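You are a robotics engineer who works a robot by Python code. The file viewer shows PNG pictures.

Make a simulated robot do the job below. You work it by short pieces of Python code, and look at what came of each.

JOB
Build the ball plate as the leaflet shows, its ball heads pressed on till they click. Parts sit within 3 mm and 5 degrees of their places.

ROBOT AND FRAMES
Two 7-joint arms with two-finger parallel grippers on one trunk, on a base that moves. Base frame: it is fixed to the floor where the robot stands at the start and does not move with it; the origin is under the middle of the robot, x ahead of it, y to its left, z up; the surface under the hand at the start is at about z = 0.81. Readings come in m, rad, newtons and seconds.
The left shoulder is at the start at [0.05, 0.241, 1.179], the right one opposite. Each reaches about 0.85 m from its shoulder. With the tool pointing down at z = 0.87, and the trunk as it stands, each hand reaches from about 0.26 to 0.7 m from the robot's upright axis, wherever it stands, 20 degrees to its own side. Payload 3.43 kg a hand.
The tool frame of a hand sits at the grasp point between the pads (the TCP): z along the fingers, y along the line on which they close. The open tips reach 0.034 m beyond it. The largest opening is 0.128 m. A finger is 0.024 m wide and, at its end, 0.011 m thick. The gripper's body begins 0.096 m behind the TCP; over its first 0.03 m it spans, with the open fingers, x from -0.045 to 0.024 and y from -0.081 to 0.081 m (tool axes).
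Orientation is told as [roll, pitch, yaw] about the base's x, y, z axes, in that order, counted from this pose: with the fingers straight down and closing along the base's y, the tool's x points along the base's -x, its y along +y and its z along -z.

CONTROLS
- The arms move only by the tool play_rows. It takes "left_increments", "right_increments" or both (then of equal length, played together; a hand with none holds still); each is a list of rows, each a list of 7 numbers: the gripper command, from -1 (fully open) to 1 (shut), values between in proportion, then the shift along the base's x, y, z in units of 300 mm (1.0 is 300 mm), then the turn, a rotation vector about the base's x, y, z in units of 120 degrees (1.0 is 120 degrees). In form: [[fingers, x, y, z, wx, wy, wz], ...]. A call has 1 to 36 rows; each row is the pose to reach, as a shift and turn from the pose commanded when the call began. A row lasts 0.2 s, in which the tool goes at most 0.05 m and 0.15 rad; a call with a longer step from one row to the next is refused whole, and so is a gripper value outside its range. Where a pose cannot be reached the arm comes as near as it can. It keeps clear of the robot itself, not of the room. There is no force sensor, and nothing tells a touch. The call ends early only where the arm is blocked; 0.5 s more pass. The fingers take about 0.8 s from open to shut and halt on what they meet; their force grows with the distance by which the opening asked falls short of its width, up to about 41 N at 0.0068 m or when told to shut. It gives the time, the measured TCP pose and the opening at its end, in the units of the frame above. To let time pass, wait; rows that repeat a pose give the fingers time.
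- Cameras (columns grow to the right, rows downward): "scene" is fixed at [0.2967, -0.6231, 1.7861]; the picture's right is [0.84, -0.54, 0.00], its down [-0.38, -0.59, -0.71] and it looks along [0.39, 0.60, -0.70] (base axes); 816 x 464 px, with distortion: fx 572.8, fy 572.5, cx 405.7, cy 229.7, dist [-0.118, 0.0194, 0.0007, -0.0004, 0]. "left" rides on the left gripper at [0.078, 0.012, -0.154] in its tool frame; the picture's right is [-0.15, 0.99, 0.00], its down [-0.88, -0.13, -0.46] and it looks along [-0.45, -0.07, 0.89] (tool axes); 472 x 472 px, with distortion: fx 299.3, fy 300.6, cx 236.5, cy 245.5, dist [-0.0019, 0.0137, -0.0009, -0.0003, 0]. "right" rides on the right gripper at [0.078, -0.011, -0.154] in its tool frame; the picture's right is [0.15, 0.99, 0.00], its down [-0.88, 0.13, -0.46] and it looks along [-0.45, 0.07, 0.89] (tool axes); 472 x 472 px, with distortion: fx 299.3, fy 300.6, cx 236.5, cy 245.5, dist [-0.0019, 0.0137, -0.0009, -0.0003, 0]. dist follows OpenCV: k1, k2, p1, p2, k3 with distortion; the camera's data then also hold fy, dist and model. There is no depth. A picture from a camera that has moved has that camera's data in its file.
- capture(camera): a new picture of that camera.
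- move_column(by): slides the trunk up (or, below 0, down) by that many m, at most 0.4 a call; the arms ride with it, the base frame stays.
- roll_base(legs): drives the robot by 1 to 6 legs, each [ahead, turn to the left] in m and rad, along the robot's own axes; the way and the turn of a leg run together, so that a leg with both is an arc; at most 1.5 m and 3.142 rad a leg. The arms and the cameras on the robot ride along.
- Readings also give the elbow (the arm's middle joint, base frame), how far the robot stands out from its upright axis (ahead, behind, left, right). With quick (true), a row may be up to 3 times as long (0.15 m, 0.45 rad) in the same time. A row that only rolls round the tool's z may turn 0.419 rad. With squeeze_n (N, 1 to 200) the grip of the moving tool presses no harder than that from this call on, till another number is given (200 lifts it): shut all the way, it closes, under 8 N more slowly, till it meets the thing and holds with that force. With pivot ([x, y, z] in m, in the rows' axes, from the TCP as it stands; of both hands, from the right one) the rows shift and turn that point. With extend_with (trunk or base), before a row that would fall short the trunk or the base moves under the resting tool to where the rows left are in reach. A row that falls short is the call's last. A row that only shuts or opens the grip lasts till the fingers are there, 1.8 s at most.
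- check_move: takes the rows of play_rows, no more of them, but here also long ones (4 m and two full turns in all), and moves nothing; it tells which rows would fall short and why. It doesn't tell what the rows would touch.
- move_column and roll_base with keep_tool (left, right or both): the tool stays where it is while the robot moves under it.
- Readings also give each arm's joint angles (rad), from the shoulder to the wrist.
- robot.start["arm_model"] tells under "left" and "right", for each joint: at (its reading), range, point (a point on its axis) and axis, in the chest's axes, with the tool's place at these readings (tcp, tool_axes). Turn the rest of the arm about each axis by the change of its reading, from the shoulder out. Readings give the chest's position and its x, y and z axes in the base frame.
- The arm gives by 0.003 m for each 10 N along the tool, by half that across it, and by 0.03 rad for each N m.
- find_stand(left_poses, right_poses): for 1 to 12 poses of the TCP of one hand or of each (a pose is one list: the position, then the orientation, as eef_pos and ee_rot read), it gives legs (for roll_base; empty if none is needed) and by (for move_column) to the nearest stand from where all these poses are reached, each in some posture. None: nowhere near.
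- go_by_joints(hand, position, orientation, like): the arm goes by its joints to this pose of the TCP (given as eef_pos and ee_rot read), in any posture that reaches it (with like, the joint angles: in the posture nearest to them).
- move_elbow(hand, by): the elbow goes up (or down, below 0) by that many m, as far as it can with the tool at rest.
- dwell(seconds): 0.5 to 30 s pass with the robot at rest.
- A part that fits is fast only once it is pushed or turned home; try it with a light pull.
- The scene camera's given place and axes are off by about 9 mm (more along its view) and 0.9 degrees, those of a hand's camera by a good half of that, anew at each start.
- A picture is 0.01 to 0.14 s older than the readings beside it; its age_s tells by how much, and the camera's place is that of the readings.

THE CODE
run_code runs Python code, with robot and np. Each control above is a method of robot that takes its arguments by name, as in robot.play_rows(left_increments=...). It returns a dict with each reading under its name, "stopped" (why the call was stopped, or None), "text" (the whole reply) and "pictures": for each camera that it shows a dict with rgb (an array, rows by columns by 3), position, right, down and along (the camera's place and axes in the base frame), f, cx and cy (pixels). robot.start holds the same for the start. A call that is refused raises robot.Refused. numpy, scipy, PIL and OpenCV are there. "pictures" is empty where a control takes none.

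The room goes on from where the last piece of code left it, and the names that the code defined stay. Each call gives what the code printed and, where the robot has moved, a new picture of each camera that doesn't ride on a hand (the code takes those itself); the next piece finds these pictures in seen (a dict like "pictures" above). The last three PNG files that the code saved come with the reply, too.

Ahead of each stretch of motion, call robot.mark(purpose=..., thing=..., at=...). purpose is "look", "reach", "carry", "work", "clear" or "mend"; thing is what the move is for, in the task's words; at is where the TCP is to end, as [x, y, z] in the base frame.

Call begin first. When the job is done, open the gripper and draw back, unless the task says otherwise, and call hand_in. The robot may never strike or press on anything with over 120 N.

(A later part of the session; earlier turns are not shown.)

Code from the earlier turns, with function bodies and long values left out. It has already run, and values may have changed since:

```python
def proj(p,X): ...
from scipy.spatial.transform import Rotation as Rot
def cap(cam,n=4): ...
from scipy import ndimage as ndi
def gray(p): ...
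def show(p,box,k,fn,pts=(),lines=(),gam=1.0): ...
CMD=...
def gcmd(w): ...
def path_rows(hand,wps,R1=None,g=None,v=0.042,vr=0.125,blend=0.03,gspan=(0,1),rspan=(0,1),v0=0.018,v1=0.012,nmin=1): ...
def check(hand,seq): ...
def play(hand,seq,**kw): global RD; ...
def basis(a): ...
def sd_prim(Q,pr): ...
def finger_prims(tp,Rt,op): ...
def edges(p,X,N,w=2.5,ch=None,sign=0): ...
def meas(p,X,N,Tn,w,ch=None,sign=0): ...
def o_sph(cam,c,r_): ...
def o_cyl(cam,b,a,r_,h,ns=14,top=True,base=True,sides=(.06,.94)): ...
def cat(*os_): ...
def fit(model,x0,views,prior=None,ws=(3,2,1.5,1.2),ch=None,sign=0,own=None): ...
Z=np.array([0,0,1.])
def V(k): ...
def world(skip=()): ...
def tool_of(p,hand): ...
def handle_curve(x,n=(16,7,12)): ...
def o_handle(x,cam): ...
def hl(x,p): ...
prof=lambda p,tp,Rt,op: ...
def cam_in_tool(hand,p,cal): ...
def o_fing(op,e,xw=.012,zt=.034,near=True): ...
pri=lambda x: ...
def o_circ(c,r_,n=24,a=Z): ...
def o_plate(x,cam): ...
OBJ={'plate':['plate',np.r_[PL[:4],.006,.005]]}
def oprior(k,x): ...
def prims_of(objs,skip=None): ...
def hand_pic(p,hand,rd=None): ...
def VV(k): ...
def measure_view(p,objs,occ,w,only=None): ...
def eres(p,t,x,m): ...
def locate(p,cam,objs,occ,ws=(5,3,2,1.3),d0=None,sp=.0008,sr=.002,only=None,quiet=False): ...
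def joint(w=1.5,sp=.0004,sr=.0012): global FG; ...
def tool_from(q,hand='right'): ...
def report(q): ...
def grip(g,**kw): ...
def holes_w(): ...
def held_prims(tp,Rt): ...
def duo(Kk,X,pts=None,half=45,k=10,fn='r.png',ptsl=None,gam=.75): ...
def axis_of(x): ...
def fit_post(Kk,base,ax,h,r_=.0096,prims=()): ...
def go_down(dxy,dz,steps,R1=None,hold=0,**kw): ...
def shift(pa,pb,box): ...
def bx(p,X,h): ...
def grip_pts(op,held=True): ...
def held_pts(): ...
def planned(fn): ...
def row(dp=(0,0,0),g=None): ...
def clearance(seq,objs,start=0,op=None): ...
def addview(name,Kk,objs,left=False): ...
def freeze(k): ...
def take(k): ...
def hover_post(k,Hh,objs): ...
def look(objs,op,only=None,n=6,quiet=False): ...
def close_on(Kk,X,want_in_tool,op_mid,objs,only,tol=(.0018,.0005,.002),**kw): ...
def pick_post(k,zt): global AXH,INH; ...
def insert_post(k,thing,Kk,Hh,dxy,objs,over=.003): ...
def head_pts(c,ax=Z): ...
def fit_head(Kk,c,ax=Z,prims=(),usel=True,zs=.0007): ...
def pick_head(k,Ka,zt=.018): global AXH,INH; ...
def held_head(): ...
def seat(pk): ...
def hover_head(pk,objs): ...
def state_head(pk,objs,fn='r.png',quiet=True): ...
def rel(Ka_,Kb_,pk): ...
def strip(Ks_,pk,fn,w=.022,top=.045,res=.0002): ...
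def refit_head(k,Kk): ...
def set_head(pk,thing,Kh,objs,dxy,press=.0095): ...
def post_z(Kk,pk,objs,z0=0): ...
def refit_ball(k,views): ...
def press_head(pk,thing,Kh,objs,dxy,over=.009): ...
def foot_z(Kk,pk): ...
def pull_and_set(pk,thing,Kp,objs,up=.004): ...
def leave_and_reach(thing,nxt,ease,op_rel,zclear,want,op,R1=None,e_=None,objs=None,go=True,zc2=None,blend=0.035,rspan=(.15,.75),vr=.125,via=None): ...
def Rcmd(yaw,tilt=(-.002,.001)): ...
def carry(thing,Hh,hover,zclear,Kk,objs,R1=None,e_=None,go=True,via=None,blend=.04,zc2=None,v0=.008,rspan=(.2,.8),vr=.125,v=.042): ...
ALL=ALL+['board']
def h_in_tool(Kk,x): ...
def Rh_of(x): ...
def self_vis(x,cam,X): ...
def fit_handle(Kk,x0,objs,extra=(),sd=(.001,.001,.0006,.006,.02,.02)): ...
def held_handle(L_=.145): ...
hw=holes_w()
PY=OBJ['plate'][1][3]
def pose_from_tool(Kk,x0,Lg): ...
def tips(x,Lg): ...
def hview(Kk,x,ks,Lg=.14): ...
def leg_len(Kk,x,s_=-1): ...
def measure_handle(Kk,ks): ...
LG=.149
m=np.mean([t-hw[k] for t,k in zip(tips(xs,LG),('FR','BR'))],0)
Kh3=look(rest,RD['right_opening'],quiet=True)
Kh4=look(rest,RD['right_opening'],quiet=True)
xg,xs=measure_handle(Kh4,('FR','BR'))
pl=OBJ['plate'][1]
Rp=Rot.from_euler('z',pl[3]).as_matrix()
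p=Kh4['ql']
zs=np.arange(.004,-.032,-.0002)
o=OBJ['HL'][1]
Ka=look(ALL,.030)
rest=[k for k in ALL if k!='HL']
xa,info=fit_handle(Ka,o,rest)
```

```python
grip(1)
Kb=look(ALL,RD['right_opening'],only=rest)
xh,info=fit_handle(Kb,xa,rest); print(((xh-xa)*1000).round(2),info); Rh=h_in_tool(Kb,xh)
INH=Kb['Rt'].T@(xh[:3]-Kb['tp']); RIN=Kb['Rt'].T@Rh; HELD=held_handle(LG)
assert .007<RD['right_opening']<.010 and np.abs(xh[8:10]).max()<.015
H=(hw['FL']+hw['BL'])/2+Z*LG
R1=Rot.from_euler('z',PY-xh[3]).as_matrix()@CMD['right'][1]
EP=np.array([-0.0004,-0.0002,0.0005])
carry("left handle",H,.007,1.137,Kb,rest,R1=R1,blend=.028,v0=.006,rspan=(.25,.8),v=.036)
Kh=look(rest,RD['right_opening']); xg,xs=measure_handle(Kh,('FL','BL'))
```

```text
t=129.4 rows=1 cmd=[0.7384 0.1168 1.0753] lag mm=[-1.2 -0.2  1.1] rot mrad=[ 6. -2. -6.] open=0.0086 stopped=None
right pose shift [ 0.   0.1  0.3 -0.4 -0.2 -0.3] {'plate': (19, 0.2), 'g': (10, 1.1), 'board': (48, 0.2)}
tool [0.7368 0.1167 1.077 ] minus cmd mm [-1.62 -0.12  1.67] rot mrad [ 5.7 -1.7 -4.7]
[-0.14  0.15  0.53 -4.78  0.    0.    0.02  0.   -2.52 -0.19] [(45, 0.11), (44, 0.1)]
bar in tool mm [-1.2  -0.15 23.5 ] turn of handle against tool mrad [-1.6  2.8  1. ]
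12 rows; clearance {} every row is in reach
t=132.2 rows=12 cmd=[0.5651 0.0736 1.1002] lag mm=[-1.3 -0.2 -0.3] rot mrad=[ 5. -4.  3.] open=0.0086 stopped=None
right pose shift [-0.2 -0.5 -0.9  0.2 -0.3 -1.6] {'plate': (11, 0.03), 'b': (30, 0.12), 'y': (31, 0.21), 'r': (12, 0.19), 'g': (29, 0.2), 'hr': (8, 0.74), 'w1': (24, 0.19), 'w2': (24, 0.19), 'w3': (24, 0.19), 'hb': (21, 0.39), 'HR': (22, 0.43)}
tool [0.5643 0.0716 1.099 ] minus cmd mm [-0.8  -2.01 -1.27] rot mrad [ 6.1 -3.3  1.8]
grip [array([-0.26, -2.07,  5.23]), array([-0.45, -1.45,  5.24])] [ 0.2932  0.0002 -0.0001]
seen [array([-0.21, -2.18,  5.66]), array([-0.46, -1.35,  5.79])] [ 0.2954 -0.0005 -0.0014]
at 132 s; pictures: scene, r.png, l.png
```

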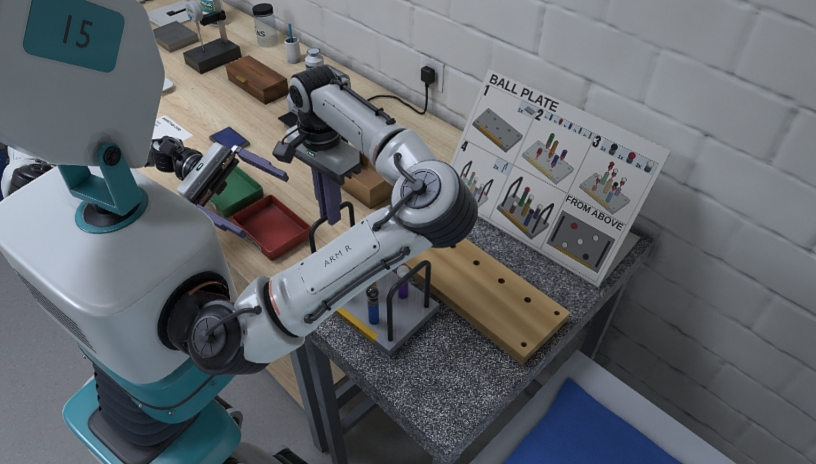

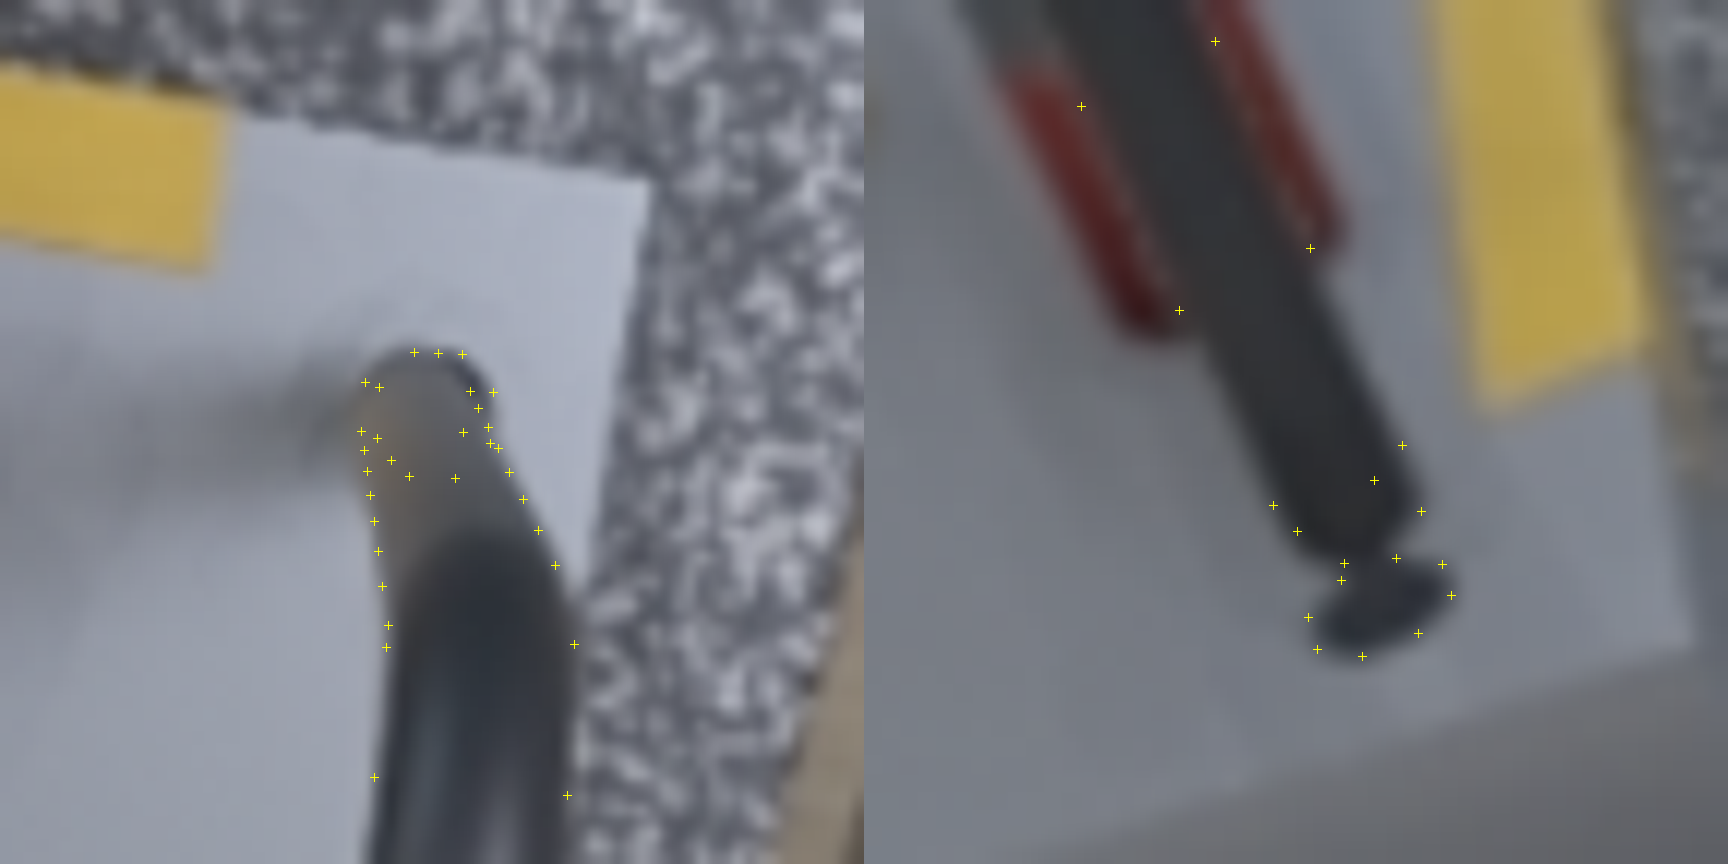

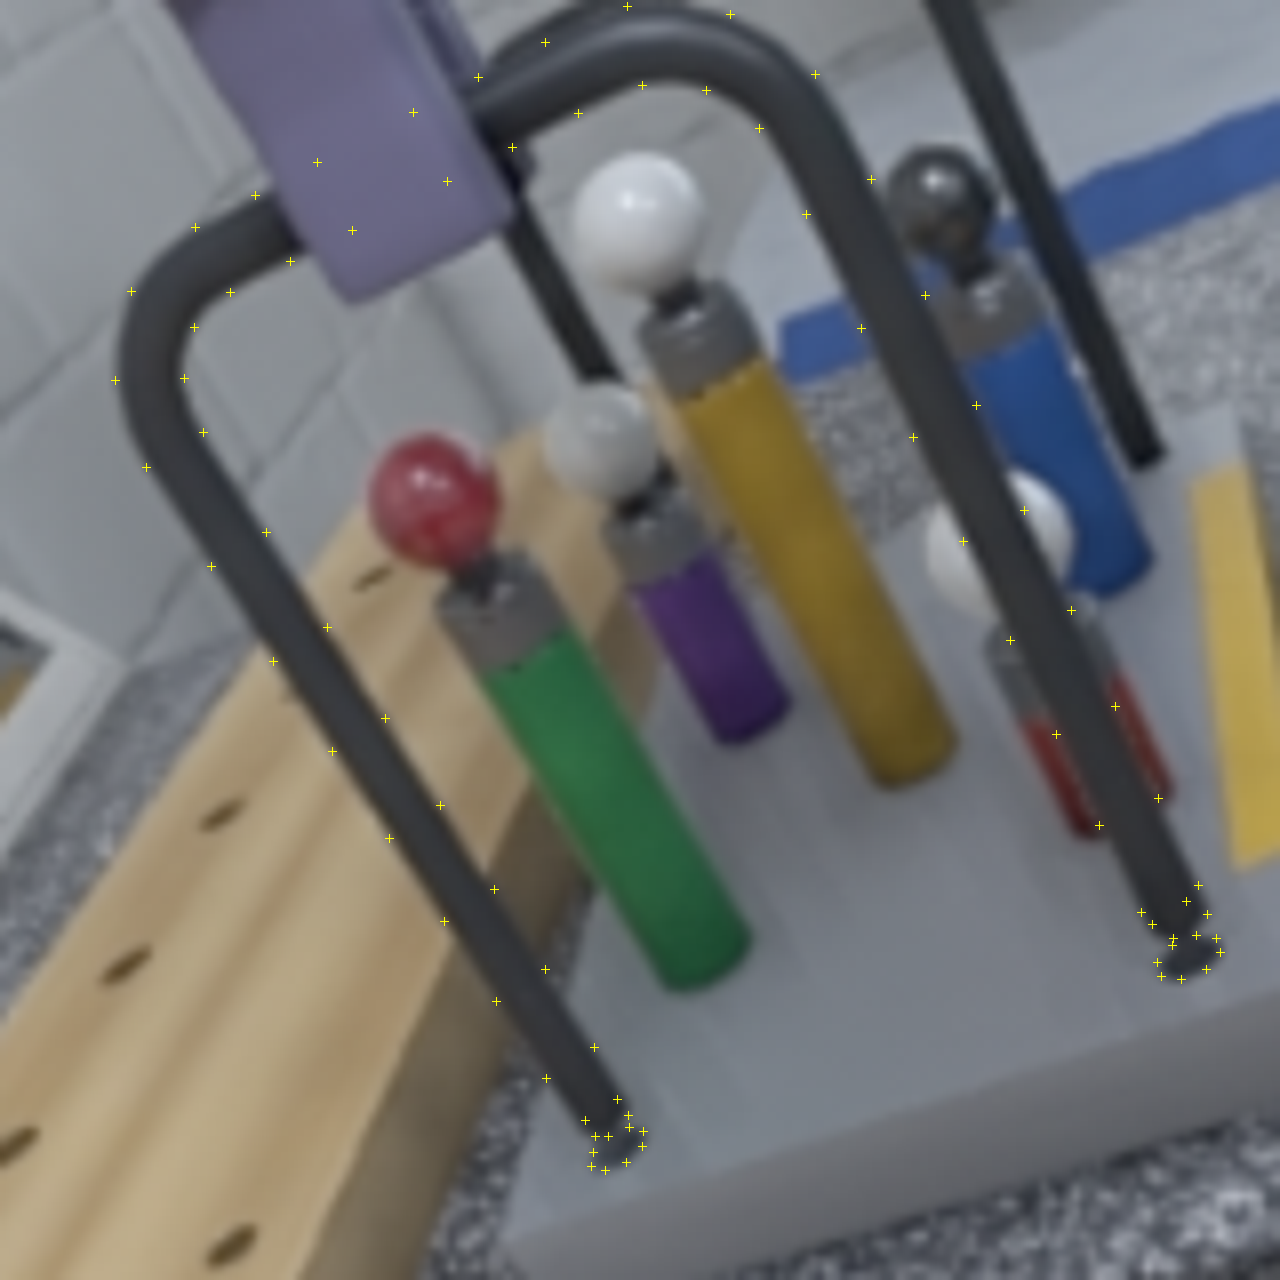

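```python
robot.mark(purpose="carry",thing="left handle",at=list(map(float,Kh['tp']+[.0003,.0018,-.0215])))
go_down([.0002,.0015],.003,[1,1],R1=Rot.from_euler('z',-.007).as_matrix()@CMD['right'][1])
Kh2=look(rest,RD['right_opening']); xg,xs=measure_handle(Kh2,('FL','BL'))
```

```text
t=132.7 rows=2 cmd=[0.5653 0.0751 1.0972] lag mm=[-0.8 -1.1 -1. ] rot mrad=[ 5. -1. -1.] open=0.0086 stopped=None
right pose shift [-0.5 -0.8 -0.4  0.6 -2.7 -0.4] {'plate': (11, 0.19), 'b': (30, 0.12), 'y': (31, 0.19), 'r': (12, 0.23), 'g': (28, 0.19), 'hr': (9, 0.26), 'w1': (24, 0.18), 'w2': (24, 0.11), 'w3': (24, 0.17), 'hb': (21, 0.59), 'HR': (21, 0.29)}
tool [0.5643 0.0732 1.0964] minus cmd mm [-1.02 -1.93 -0.86] rot mrad [ 5.3 -4.1 -0.3]
grip [array([-0.28, -0.2 ,  2.61]), array([-0.2 , -0.45,  2.67])] [ 0.2842 -0.0007 -0.0006]
seen [array([-0.24, -0.29,  3.31]), array([-0.23, -0.32,  3.57])] [ 0.2865 -0.001  -0.0026]
at 133 s; pictures: scene, r.png, l.png
```

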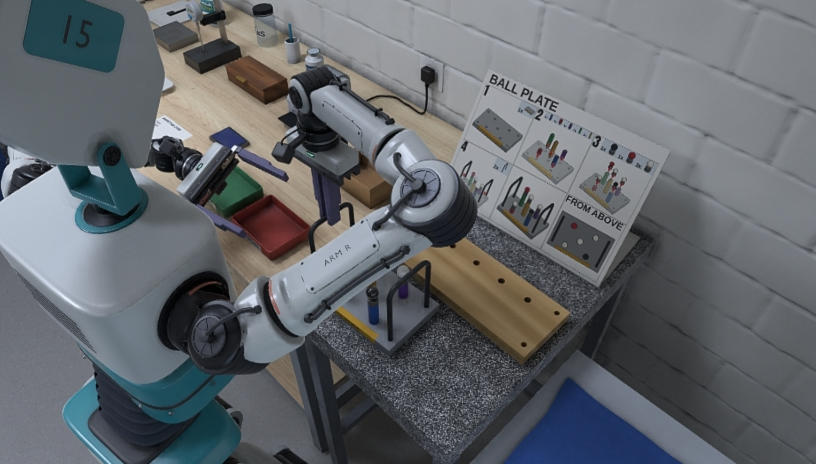

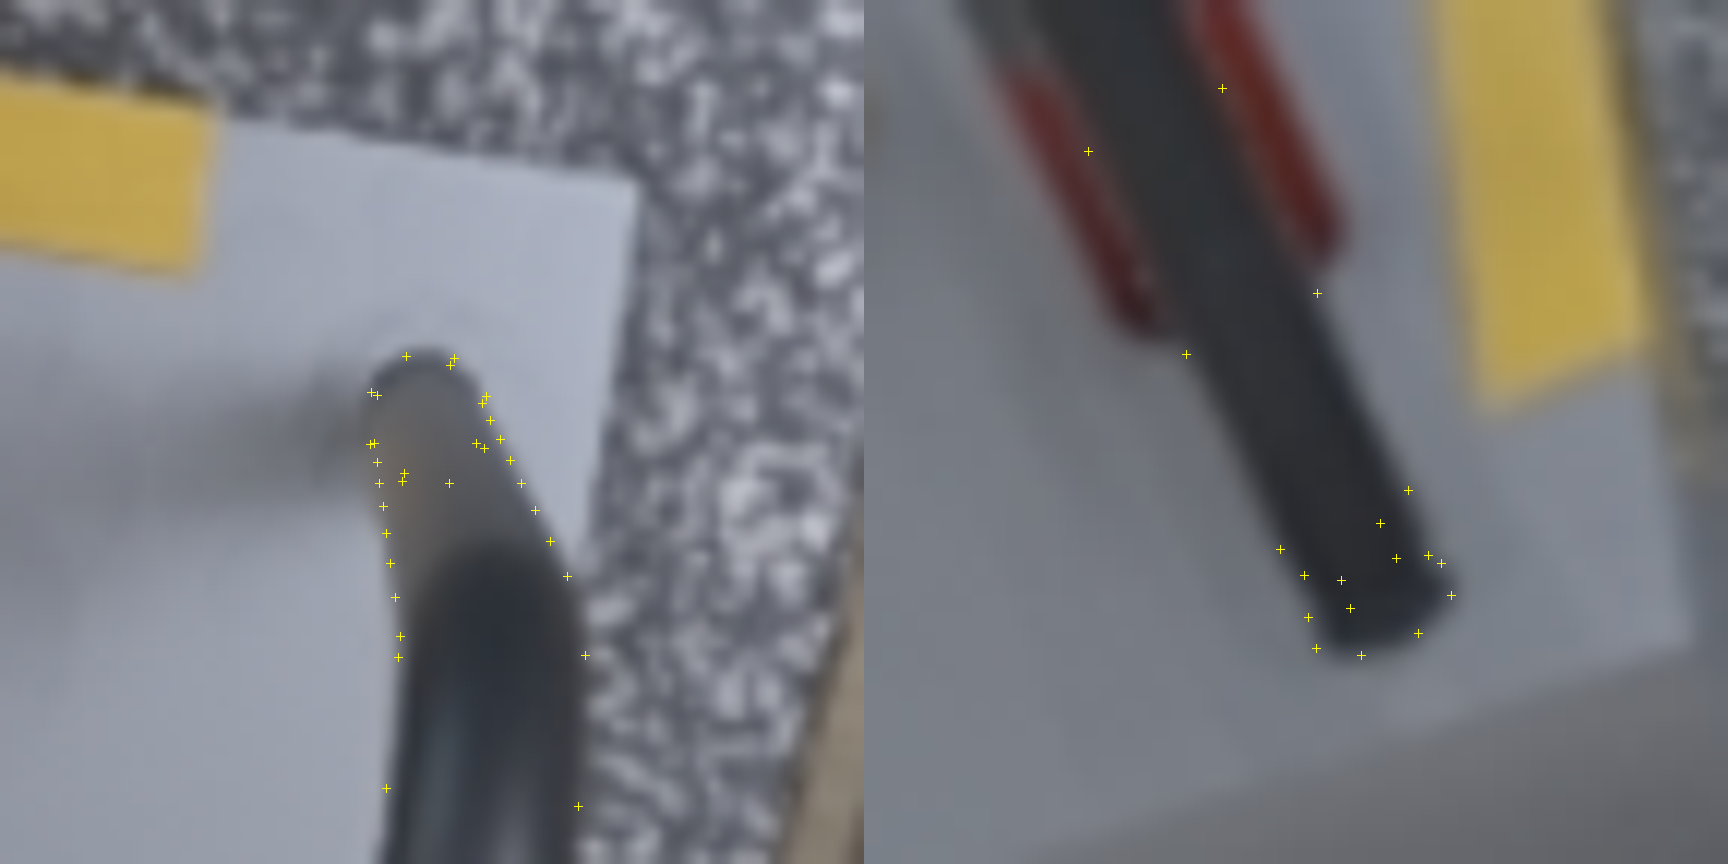

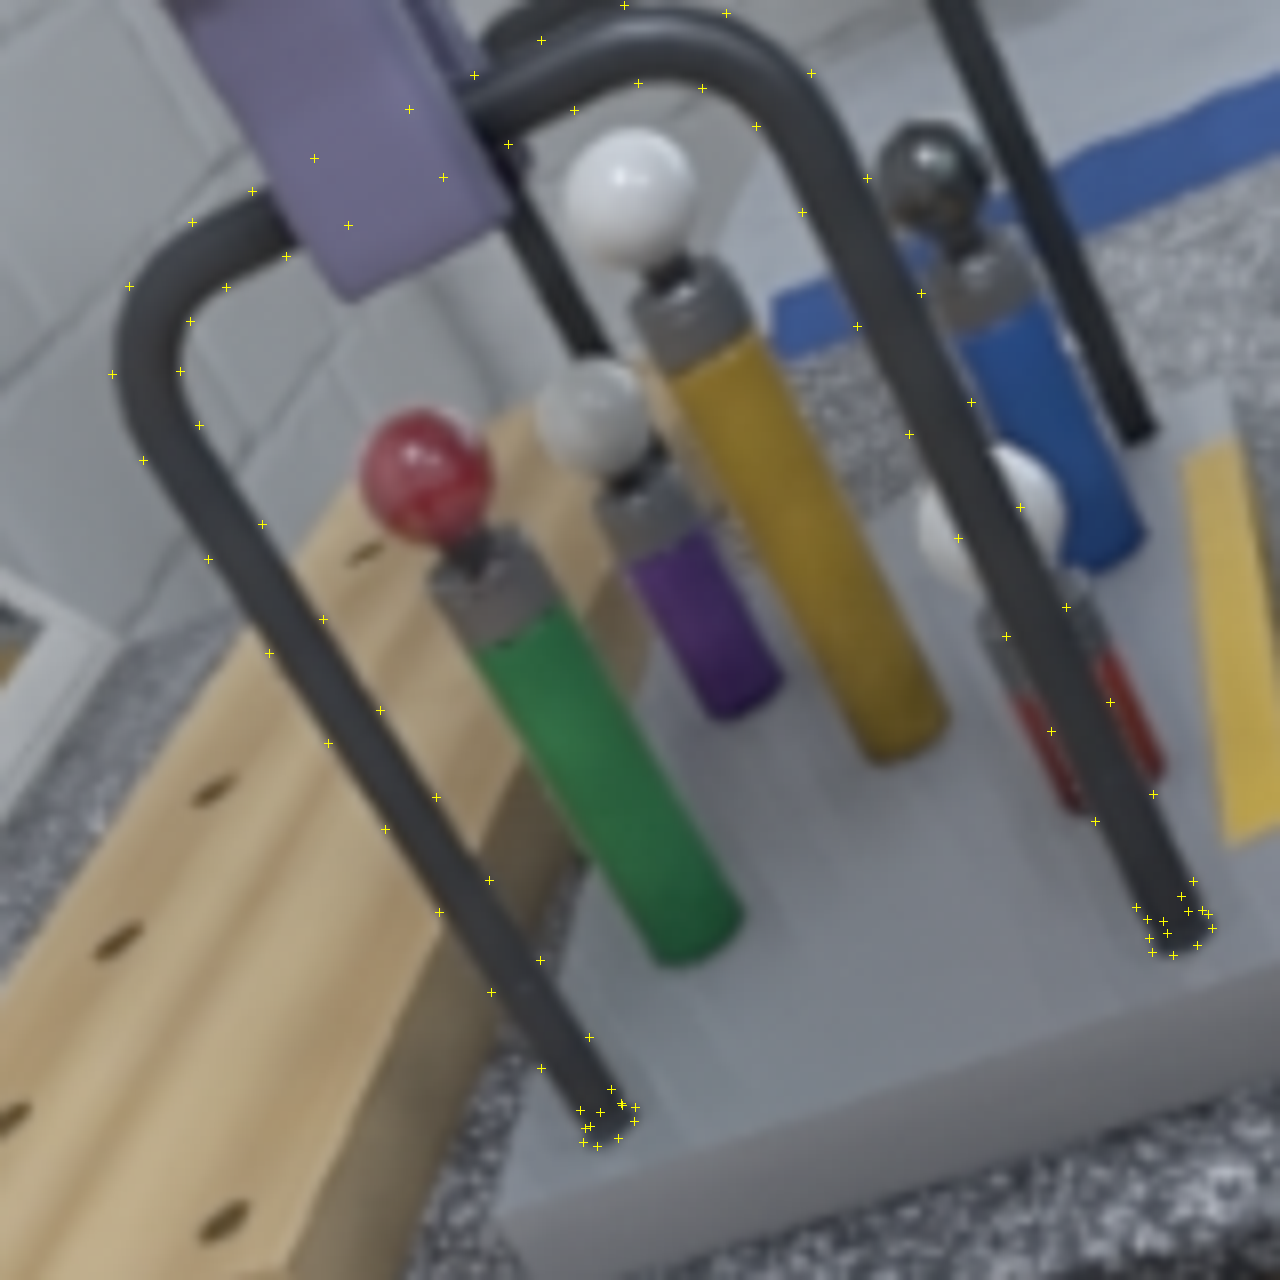

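```python
go_down([0,.0001],.0085,[2,3,3])
lag=RD['right_eef_pos'][2]-CMD['right'][0][2]
if lag<.0025: go_down([0,0],.0145,[4,4,4,2.5])
Kh4=look(rest,RD['right_opening'],quiet=True); xg,xs=measure_handle(Kh4,('FL','BL')); print(xs,OBJ['HR'][1])
```

```text
t=133.8 rows=3 cmd=[0.5653 0.0752 1.0887] lag mm=[-1.1 -0.5 -0.6] rot mrad=[4. 2. 1.] open=0.0086 stopped=None
t=134.8 rows=4 cmd=[0.5653 0.0752 1.0742] lag mm=[-0.4 -0.3  1.9] rot mrad=[ 4. -2. -0.] open=0.0086 stopped=None
tool [0.5648 0.0738 1.077 ] minus cmd mm [-0.51 -1.35  2.77] rot mrad [ 5.8 -4.8  0.7]
grip [array([  0.38,   0.51, -16.8 ]), array([  0.42,   0.35, -16.66])] [ 0.2851 -0.0005 -0.0014]
seen [array([  0.12,   0.24, -16.02]), array([  0.15,   0.15, -16.  ])] [ 0.2858 -0.0017 -0.0002]
[ 0.566   0.0741  1.0542  0.2858  0.05    0.0203  0.0047  0.145  -0.0017 -0.0002] [ 0.6201 -0.1083  1.0545  0.285   0.05    0.0203  0.0047  0.126   0.0012  0.0062]
at 135 s; pictures: scene, r.png, l.png
```

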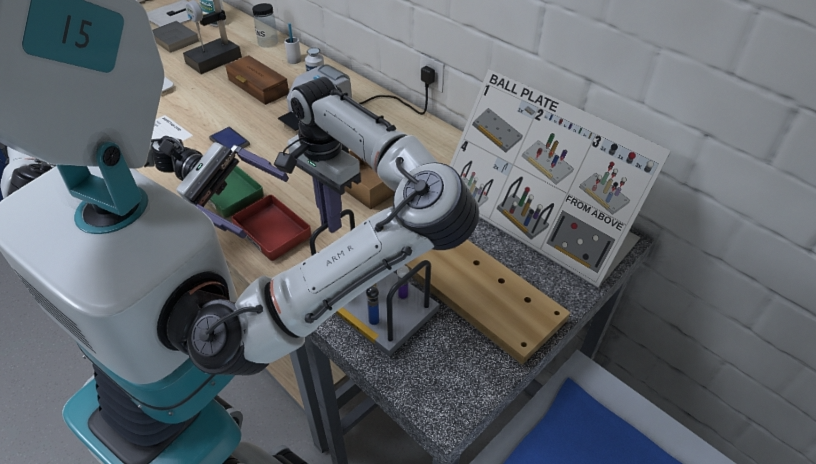

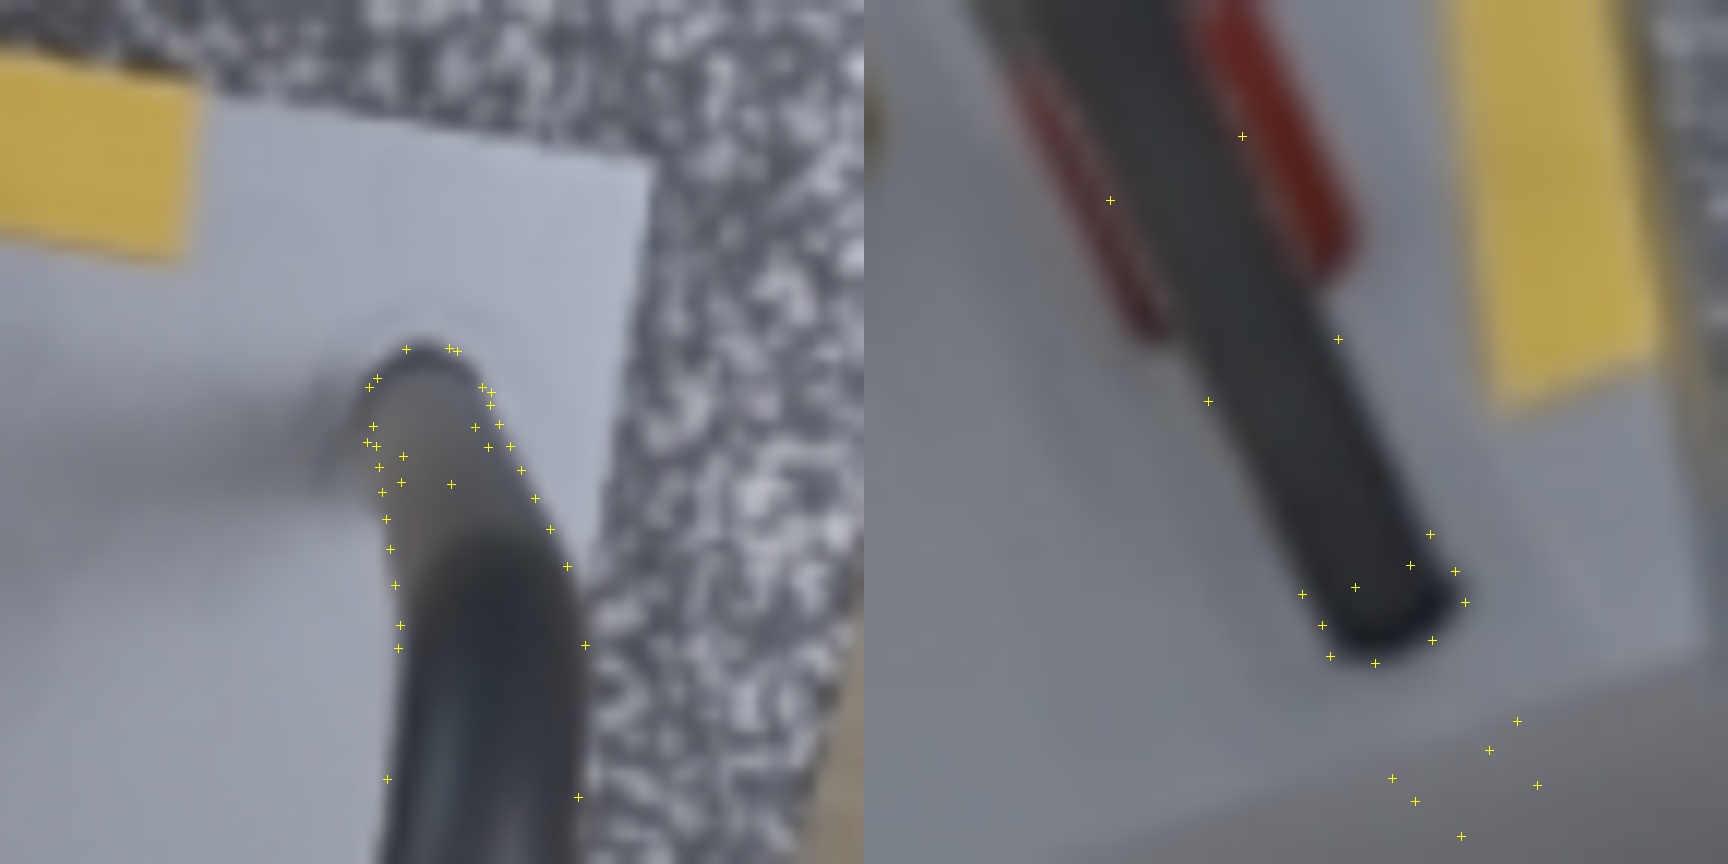

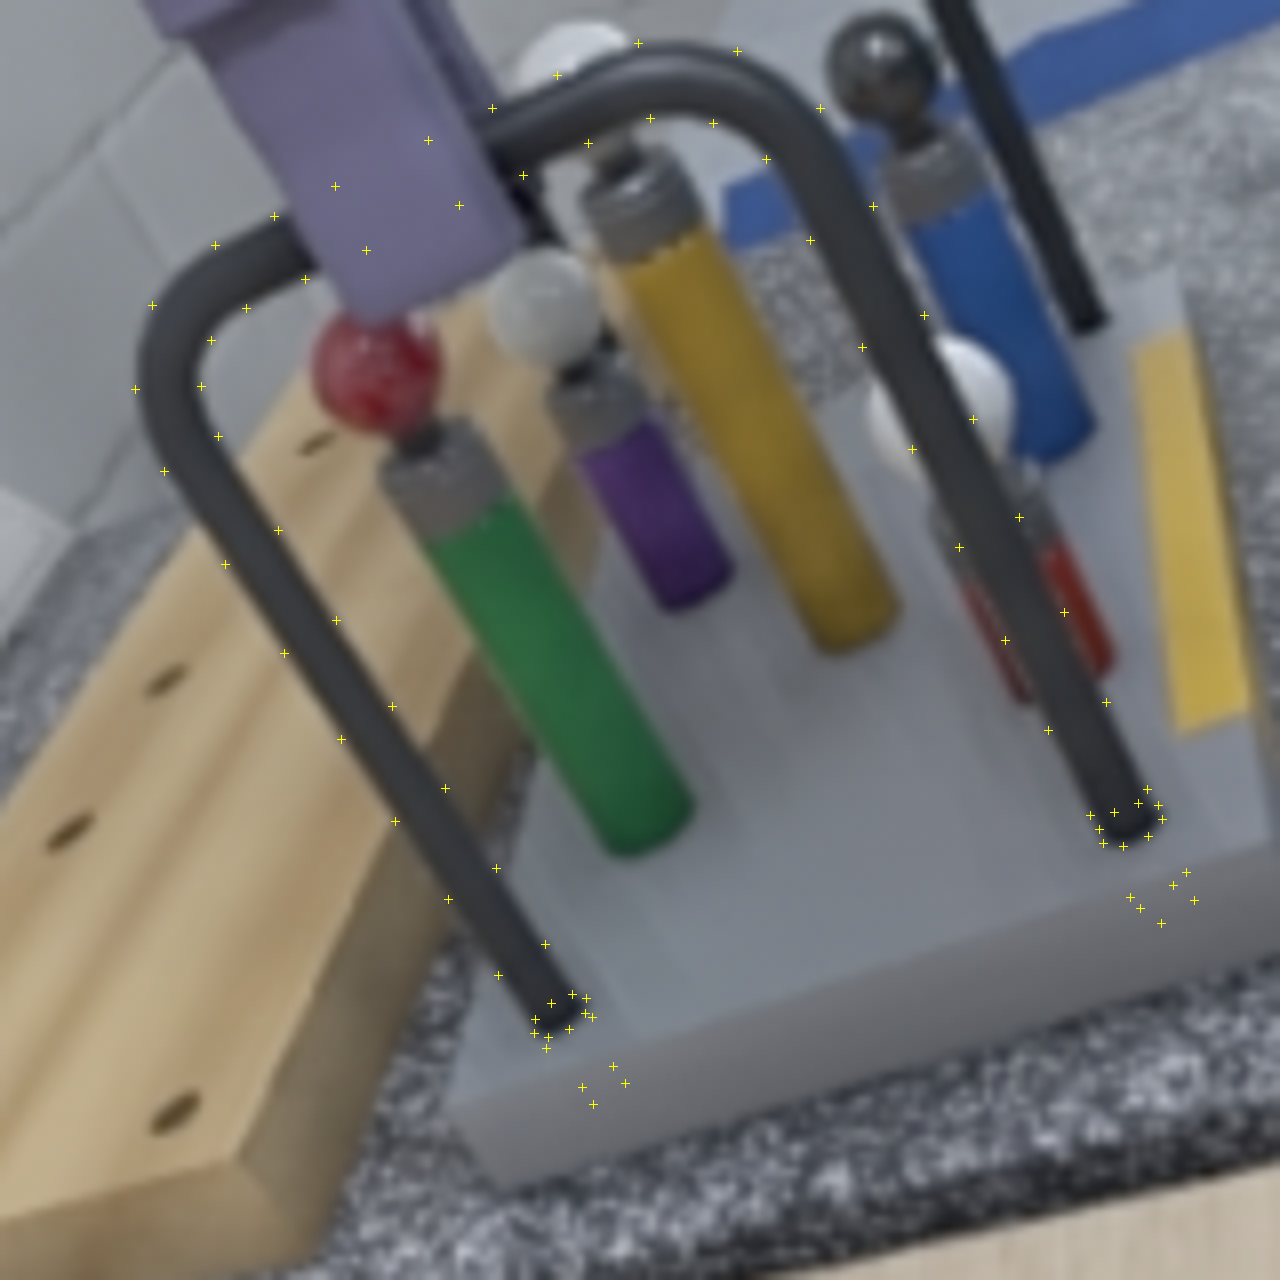

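```python
import inspect
HELD_old=HELD; HELD=[]
OBJ['HL']=('handle',np.array([0.566,0.074,1.054,0.287,0.0501,0.0202,0.0046,0.126,0,0])) if isinstance(OBJ['HL'],tuple) else ['handle',np.array([0.566,0.074,1.054,0.287,0.0501,0.0202,0.0046,0.126,0,0])]
seq=planned([row((0,0,.0025)), row(g=gcmd(.032)), lambda: path_rows('right',[[0.5653,0.0752,1.155],[0.56,-0.20,1.18]],g=-1,gspan=(.2,.7),blend=.04)])
for s in seq: print(round(s[0],2), s[1])
print(check('right',seq))
print(clearance(seq,[k for k in ALL if k!='HL'],start=0), clearance(seq,['HL'],start=2))
```

```text
1.0 [0.5653 0.0752 1.0767]
0.5 [0.5653 0.0752 1.0767]
0.5 [0.5653 0.0752 1.0934]
0.5 [0.5653 0.0749 1.1218]
0.36 [0.5649 0.0552 1.1533]
0.02 [0.5642 0.0171 1.1603]
-0.32 [ 0.5634 -0.0217  1.1638]
-0.67 [ 0.5627 -0.0605  1.1673]
-1.0 [ 0.5619 -0.0992  1.1708]
-1.0 [ 0.5612 -0.138   1.1744]
-1.0 [ 0.5606 -0.1701  1.1773]
-1.0 [ 0.5602 -0.1889  1.179 ]
-1.0 [ 0.56 -0.2   1.18]
right hand would fall short: row 12, 13 (row 12: joint 1, 6 at its end (1 is at the shoulder); short by 0.016 m and 0.0 rad; another posture of the arm reaches the last pose; with extend_with the robot looks for a place from which the rows are in reach)
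{} {'HL': 9.7}
at 135 s; pictures: scene
```

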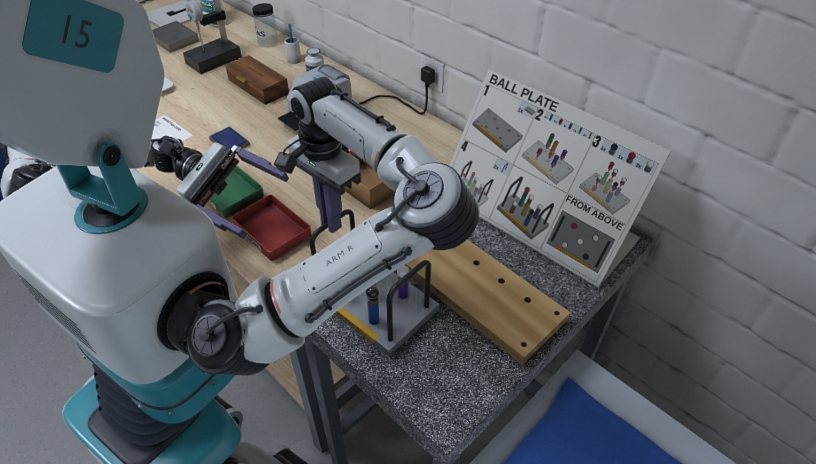

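```python
for end in ([0.62,-0.20,1.18],[0.64,-0.22,1.18],[0.60,-0.15,1.18],[0.60,-0.05,1.20]):
    seq=planned([row((0,0,.0025)), row(g=gcmd(.032)), lambda: path_rows('right',[[0.5653,0.0752,1.16],end],g=-1,gspan=(.2,.7),blend=.04)])
    print(end,len(seq),check('right',seq).split('\n')[0], clearance(seq,[k for k in ALL if k!='HL'],start=0), clearance(seq,['HL'],start=2))
```

```text
[0.62, -0.2, 1.18] 13 every row is in reach {} {'HL': 9.7}
[0.64, -0.22, 1.18] 14 every row is in reach {} {'HL': 9.7}
[0.6, -0.15, 1.18] 12 every row is in reach {} {'HL': 9.7}
[0.6, -0.05, 1.2] 10 every row is in reach {} {'HL': 9.7}
at 135 s; pictures: scene
```

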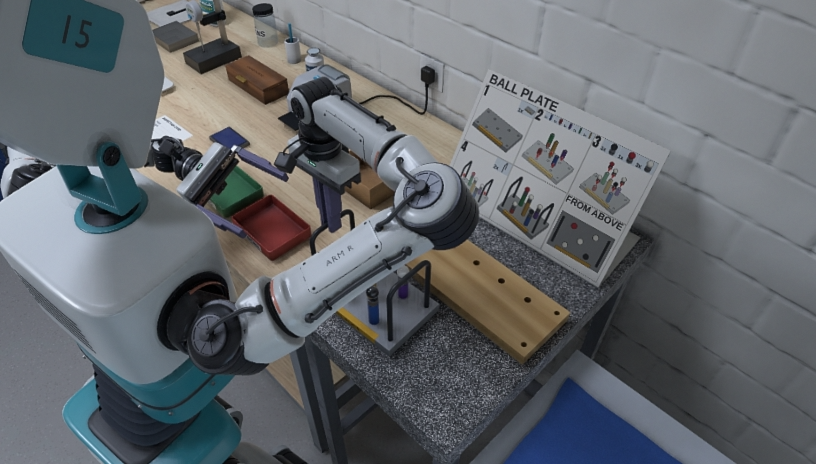

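```python
end=[0.62,-0.20,1.18]
robot.mark(purpose="clear", thing="left handle", at=end)
seq=planned([row((0,0,.0025)), row(g=gcmd(.032)), lambda: path_rows('right',[[0.5653,0.0752,1.16],end],g=-1,gspan=(.2,.7),blend=.04)])
play('right',seq)
from PIL import Image
pl=cap('left',6); pr=cap('right',6); ps=cap('scene',6)
Image.fromarray(np.clip(pl['rgb'],0,255).astype(np.uint8)).resize((1180,1180),Image.BICUBIC).save('l.png')
Image.fromarray(np.clip(pr['rgb'],0,255).astype(np.uint8)).resize((1180,1180),Image.BICUBIC).save('r.png')
Image.fromarray(np.clip(ps['rgb'],0,255).astype(np.uint8)).crop((280,50,700,380)).resize((1470,1155),Image.BICUBIC).save('s.png')
```

```text
t=138.4 rows=13 cmd=[ 0.62 -0.2   1.18] lag mm=[ 1.1 -0.3 -1.6] rot mrad=[8. 4. 3.] open=0.1276 stopped=None
at 138 s; pictures: scene, l.png, r.png, s.png
```

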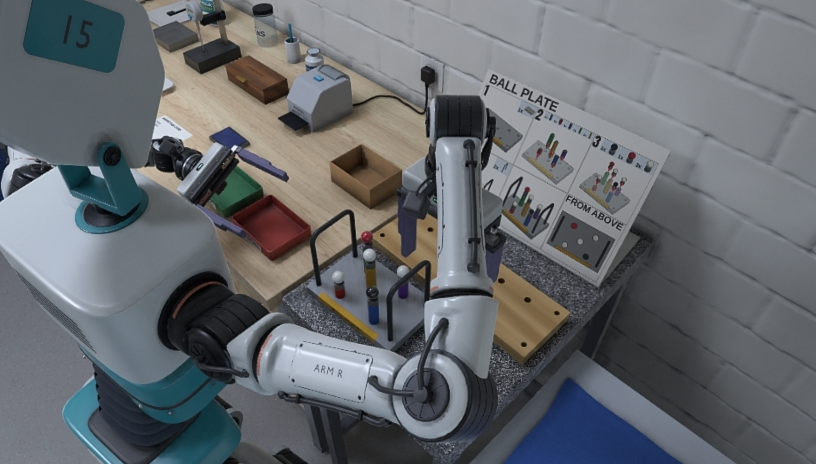

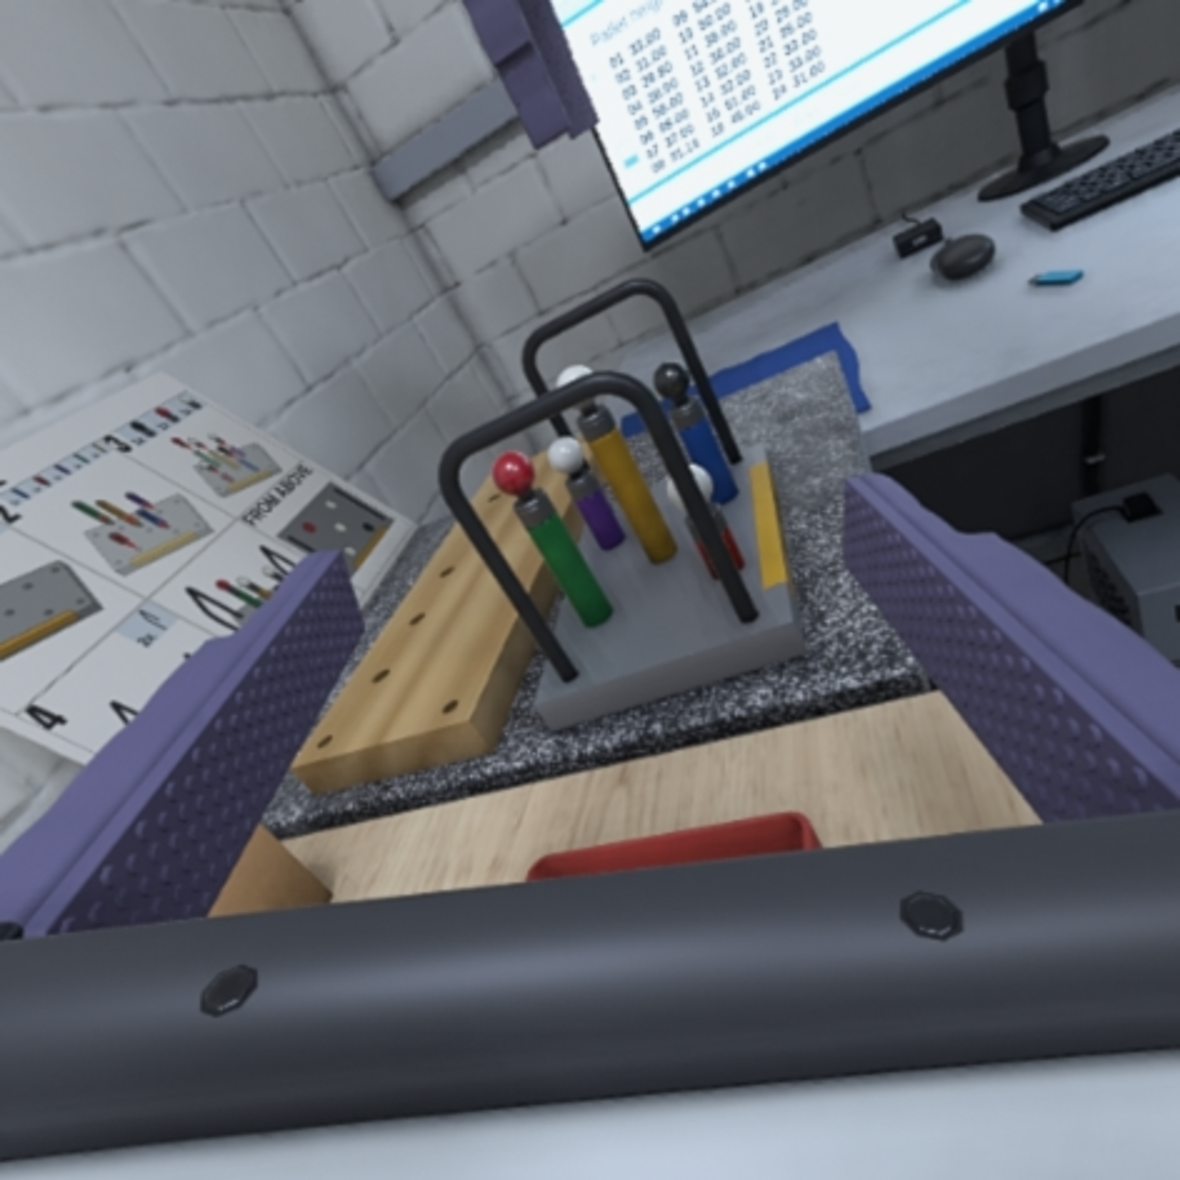

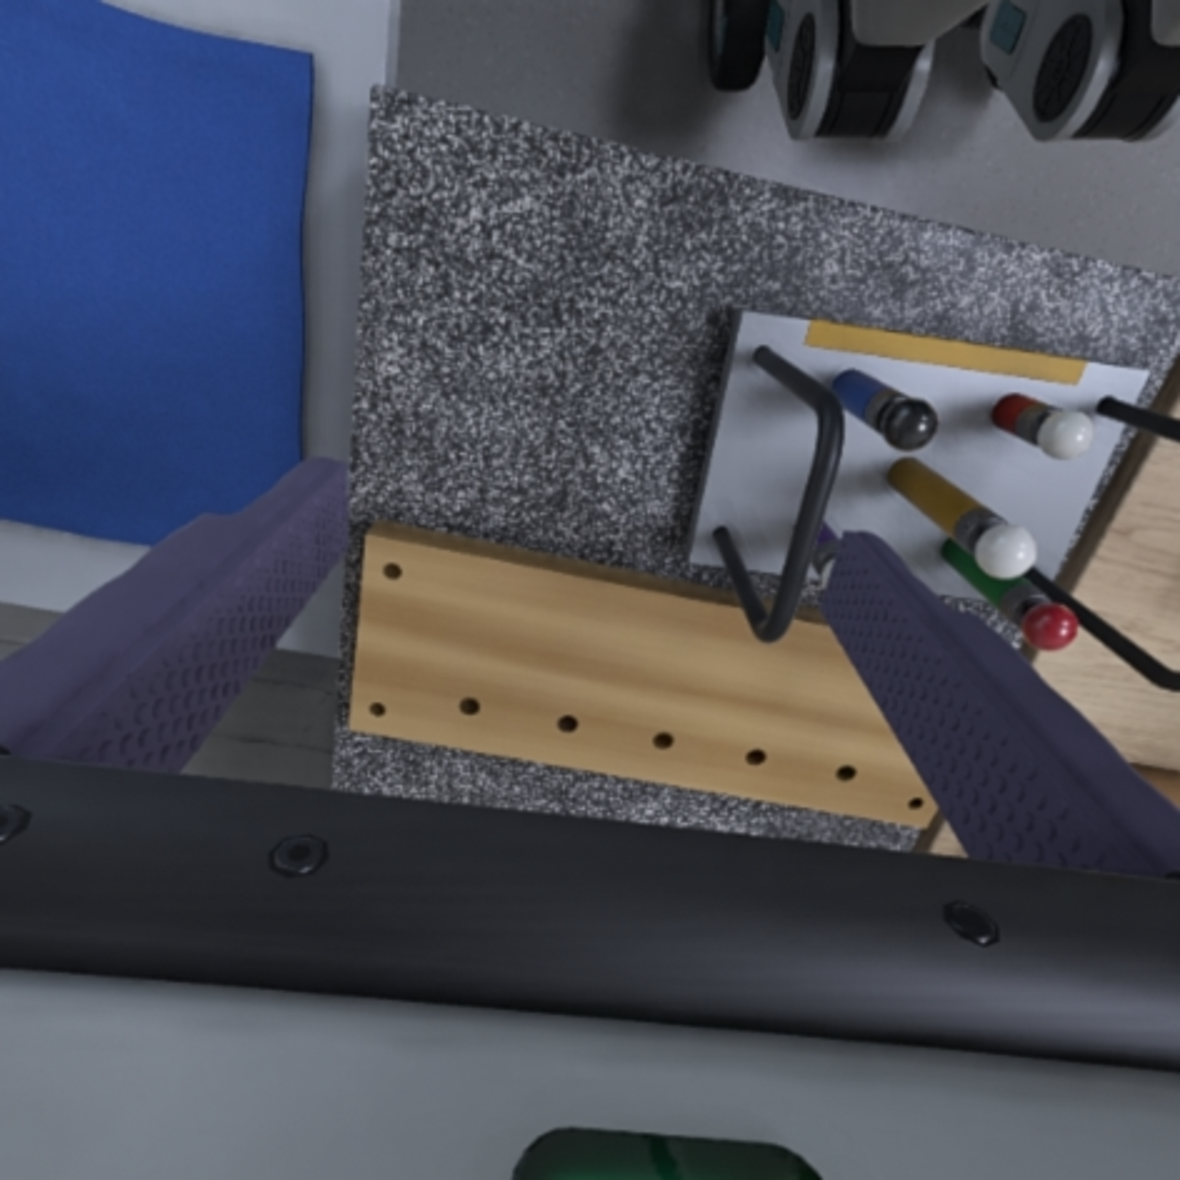

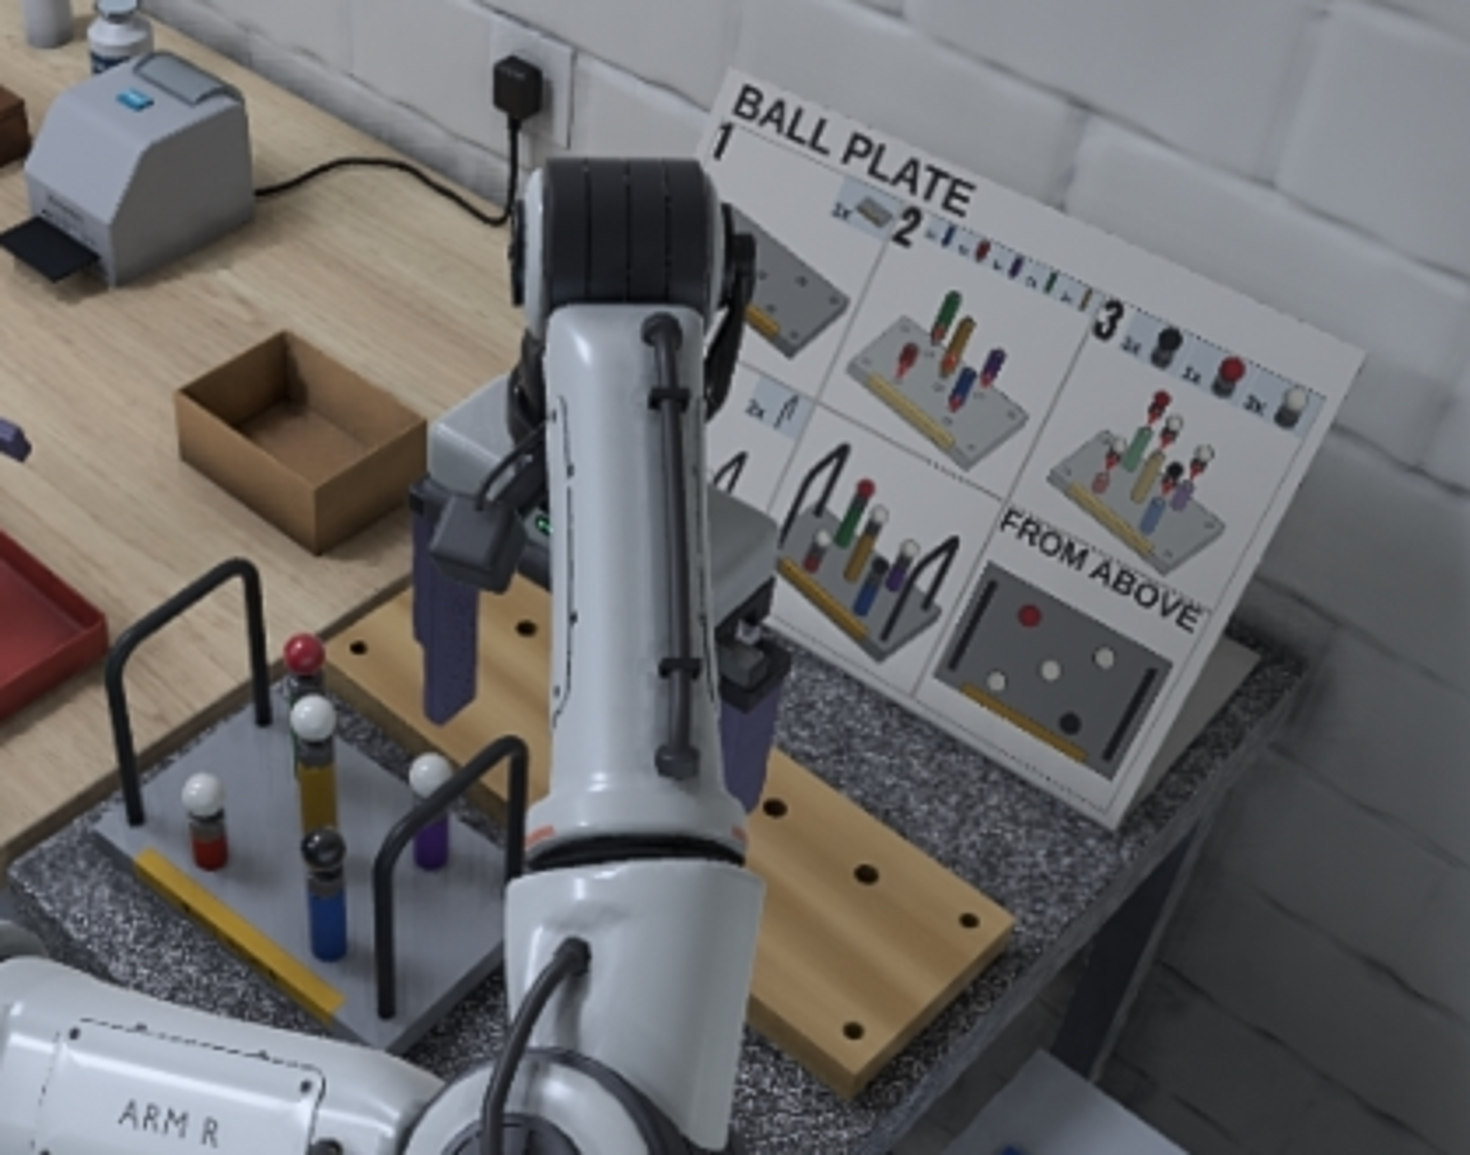

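```python
objs=[k for k in ALL if k!='board']
K=look(objs,.128)
show(K['ql'],(160,95,340,305),6,'l.png')
show(K['q'],(262,110,472,290),6,'r.png')
for h in ('HL','HR'):
    try:
        r=fit_handle(K,OBJ[h][1],[k for k in objs if k!=h])
        print(h,r)
    except Exception as e:
        print(h,'err',e)
print(hw)
```

```text
right pose shift [-0.   1.5 -0.4 -0.2 -0.3 -1.4] {'plate': (14, 0.2), 'b': (23, 0.11), 'y': (33, 0.1), 'r': (27, 0.1), 'g': (14, 0.1), 'hr': (10, 0.74), 'w1': (24, 0.2), 'w3': (23, 0.31), 'hb': (24, 0.3), 'HL': (19, 0.11), 'HR': (53, 0.28)}
tool [ 0.6213 -0.1995  1.1783] minus cmd mm [ 1.27  0.53 -1.72] rot mrad [8.4 2.9 0.9]
HL err 'dict' object is not callable
HR err 'dict' object is not callable
{'FL': array([0.518 , 0.0595, 0.9212]), 'BL': array([0.6139, 0.0878, 0.9212]), 'FR': array([ 0.5717, -0.1228,  0.9212]), 'BR': array([ 0.6676, -0.0945,  0.9212]), 'red': array([0.5417, 0.0144, 0.9212]), 'green': array([0.6184, 0.037 , 0.9212]), 'blue': array([ 0.5672, -0.072 ,  0.9212]), 'purple': array([ 0.6439, -0.0493,  0.9212]), 'yellow': array([ 0.5928, -0.0175,  0.9212])}
at 138 s; pictures: l.png, r.png
```

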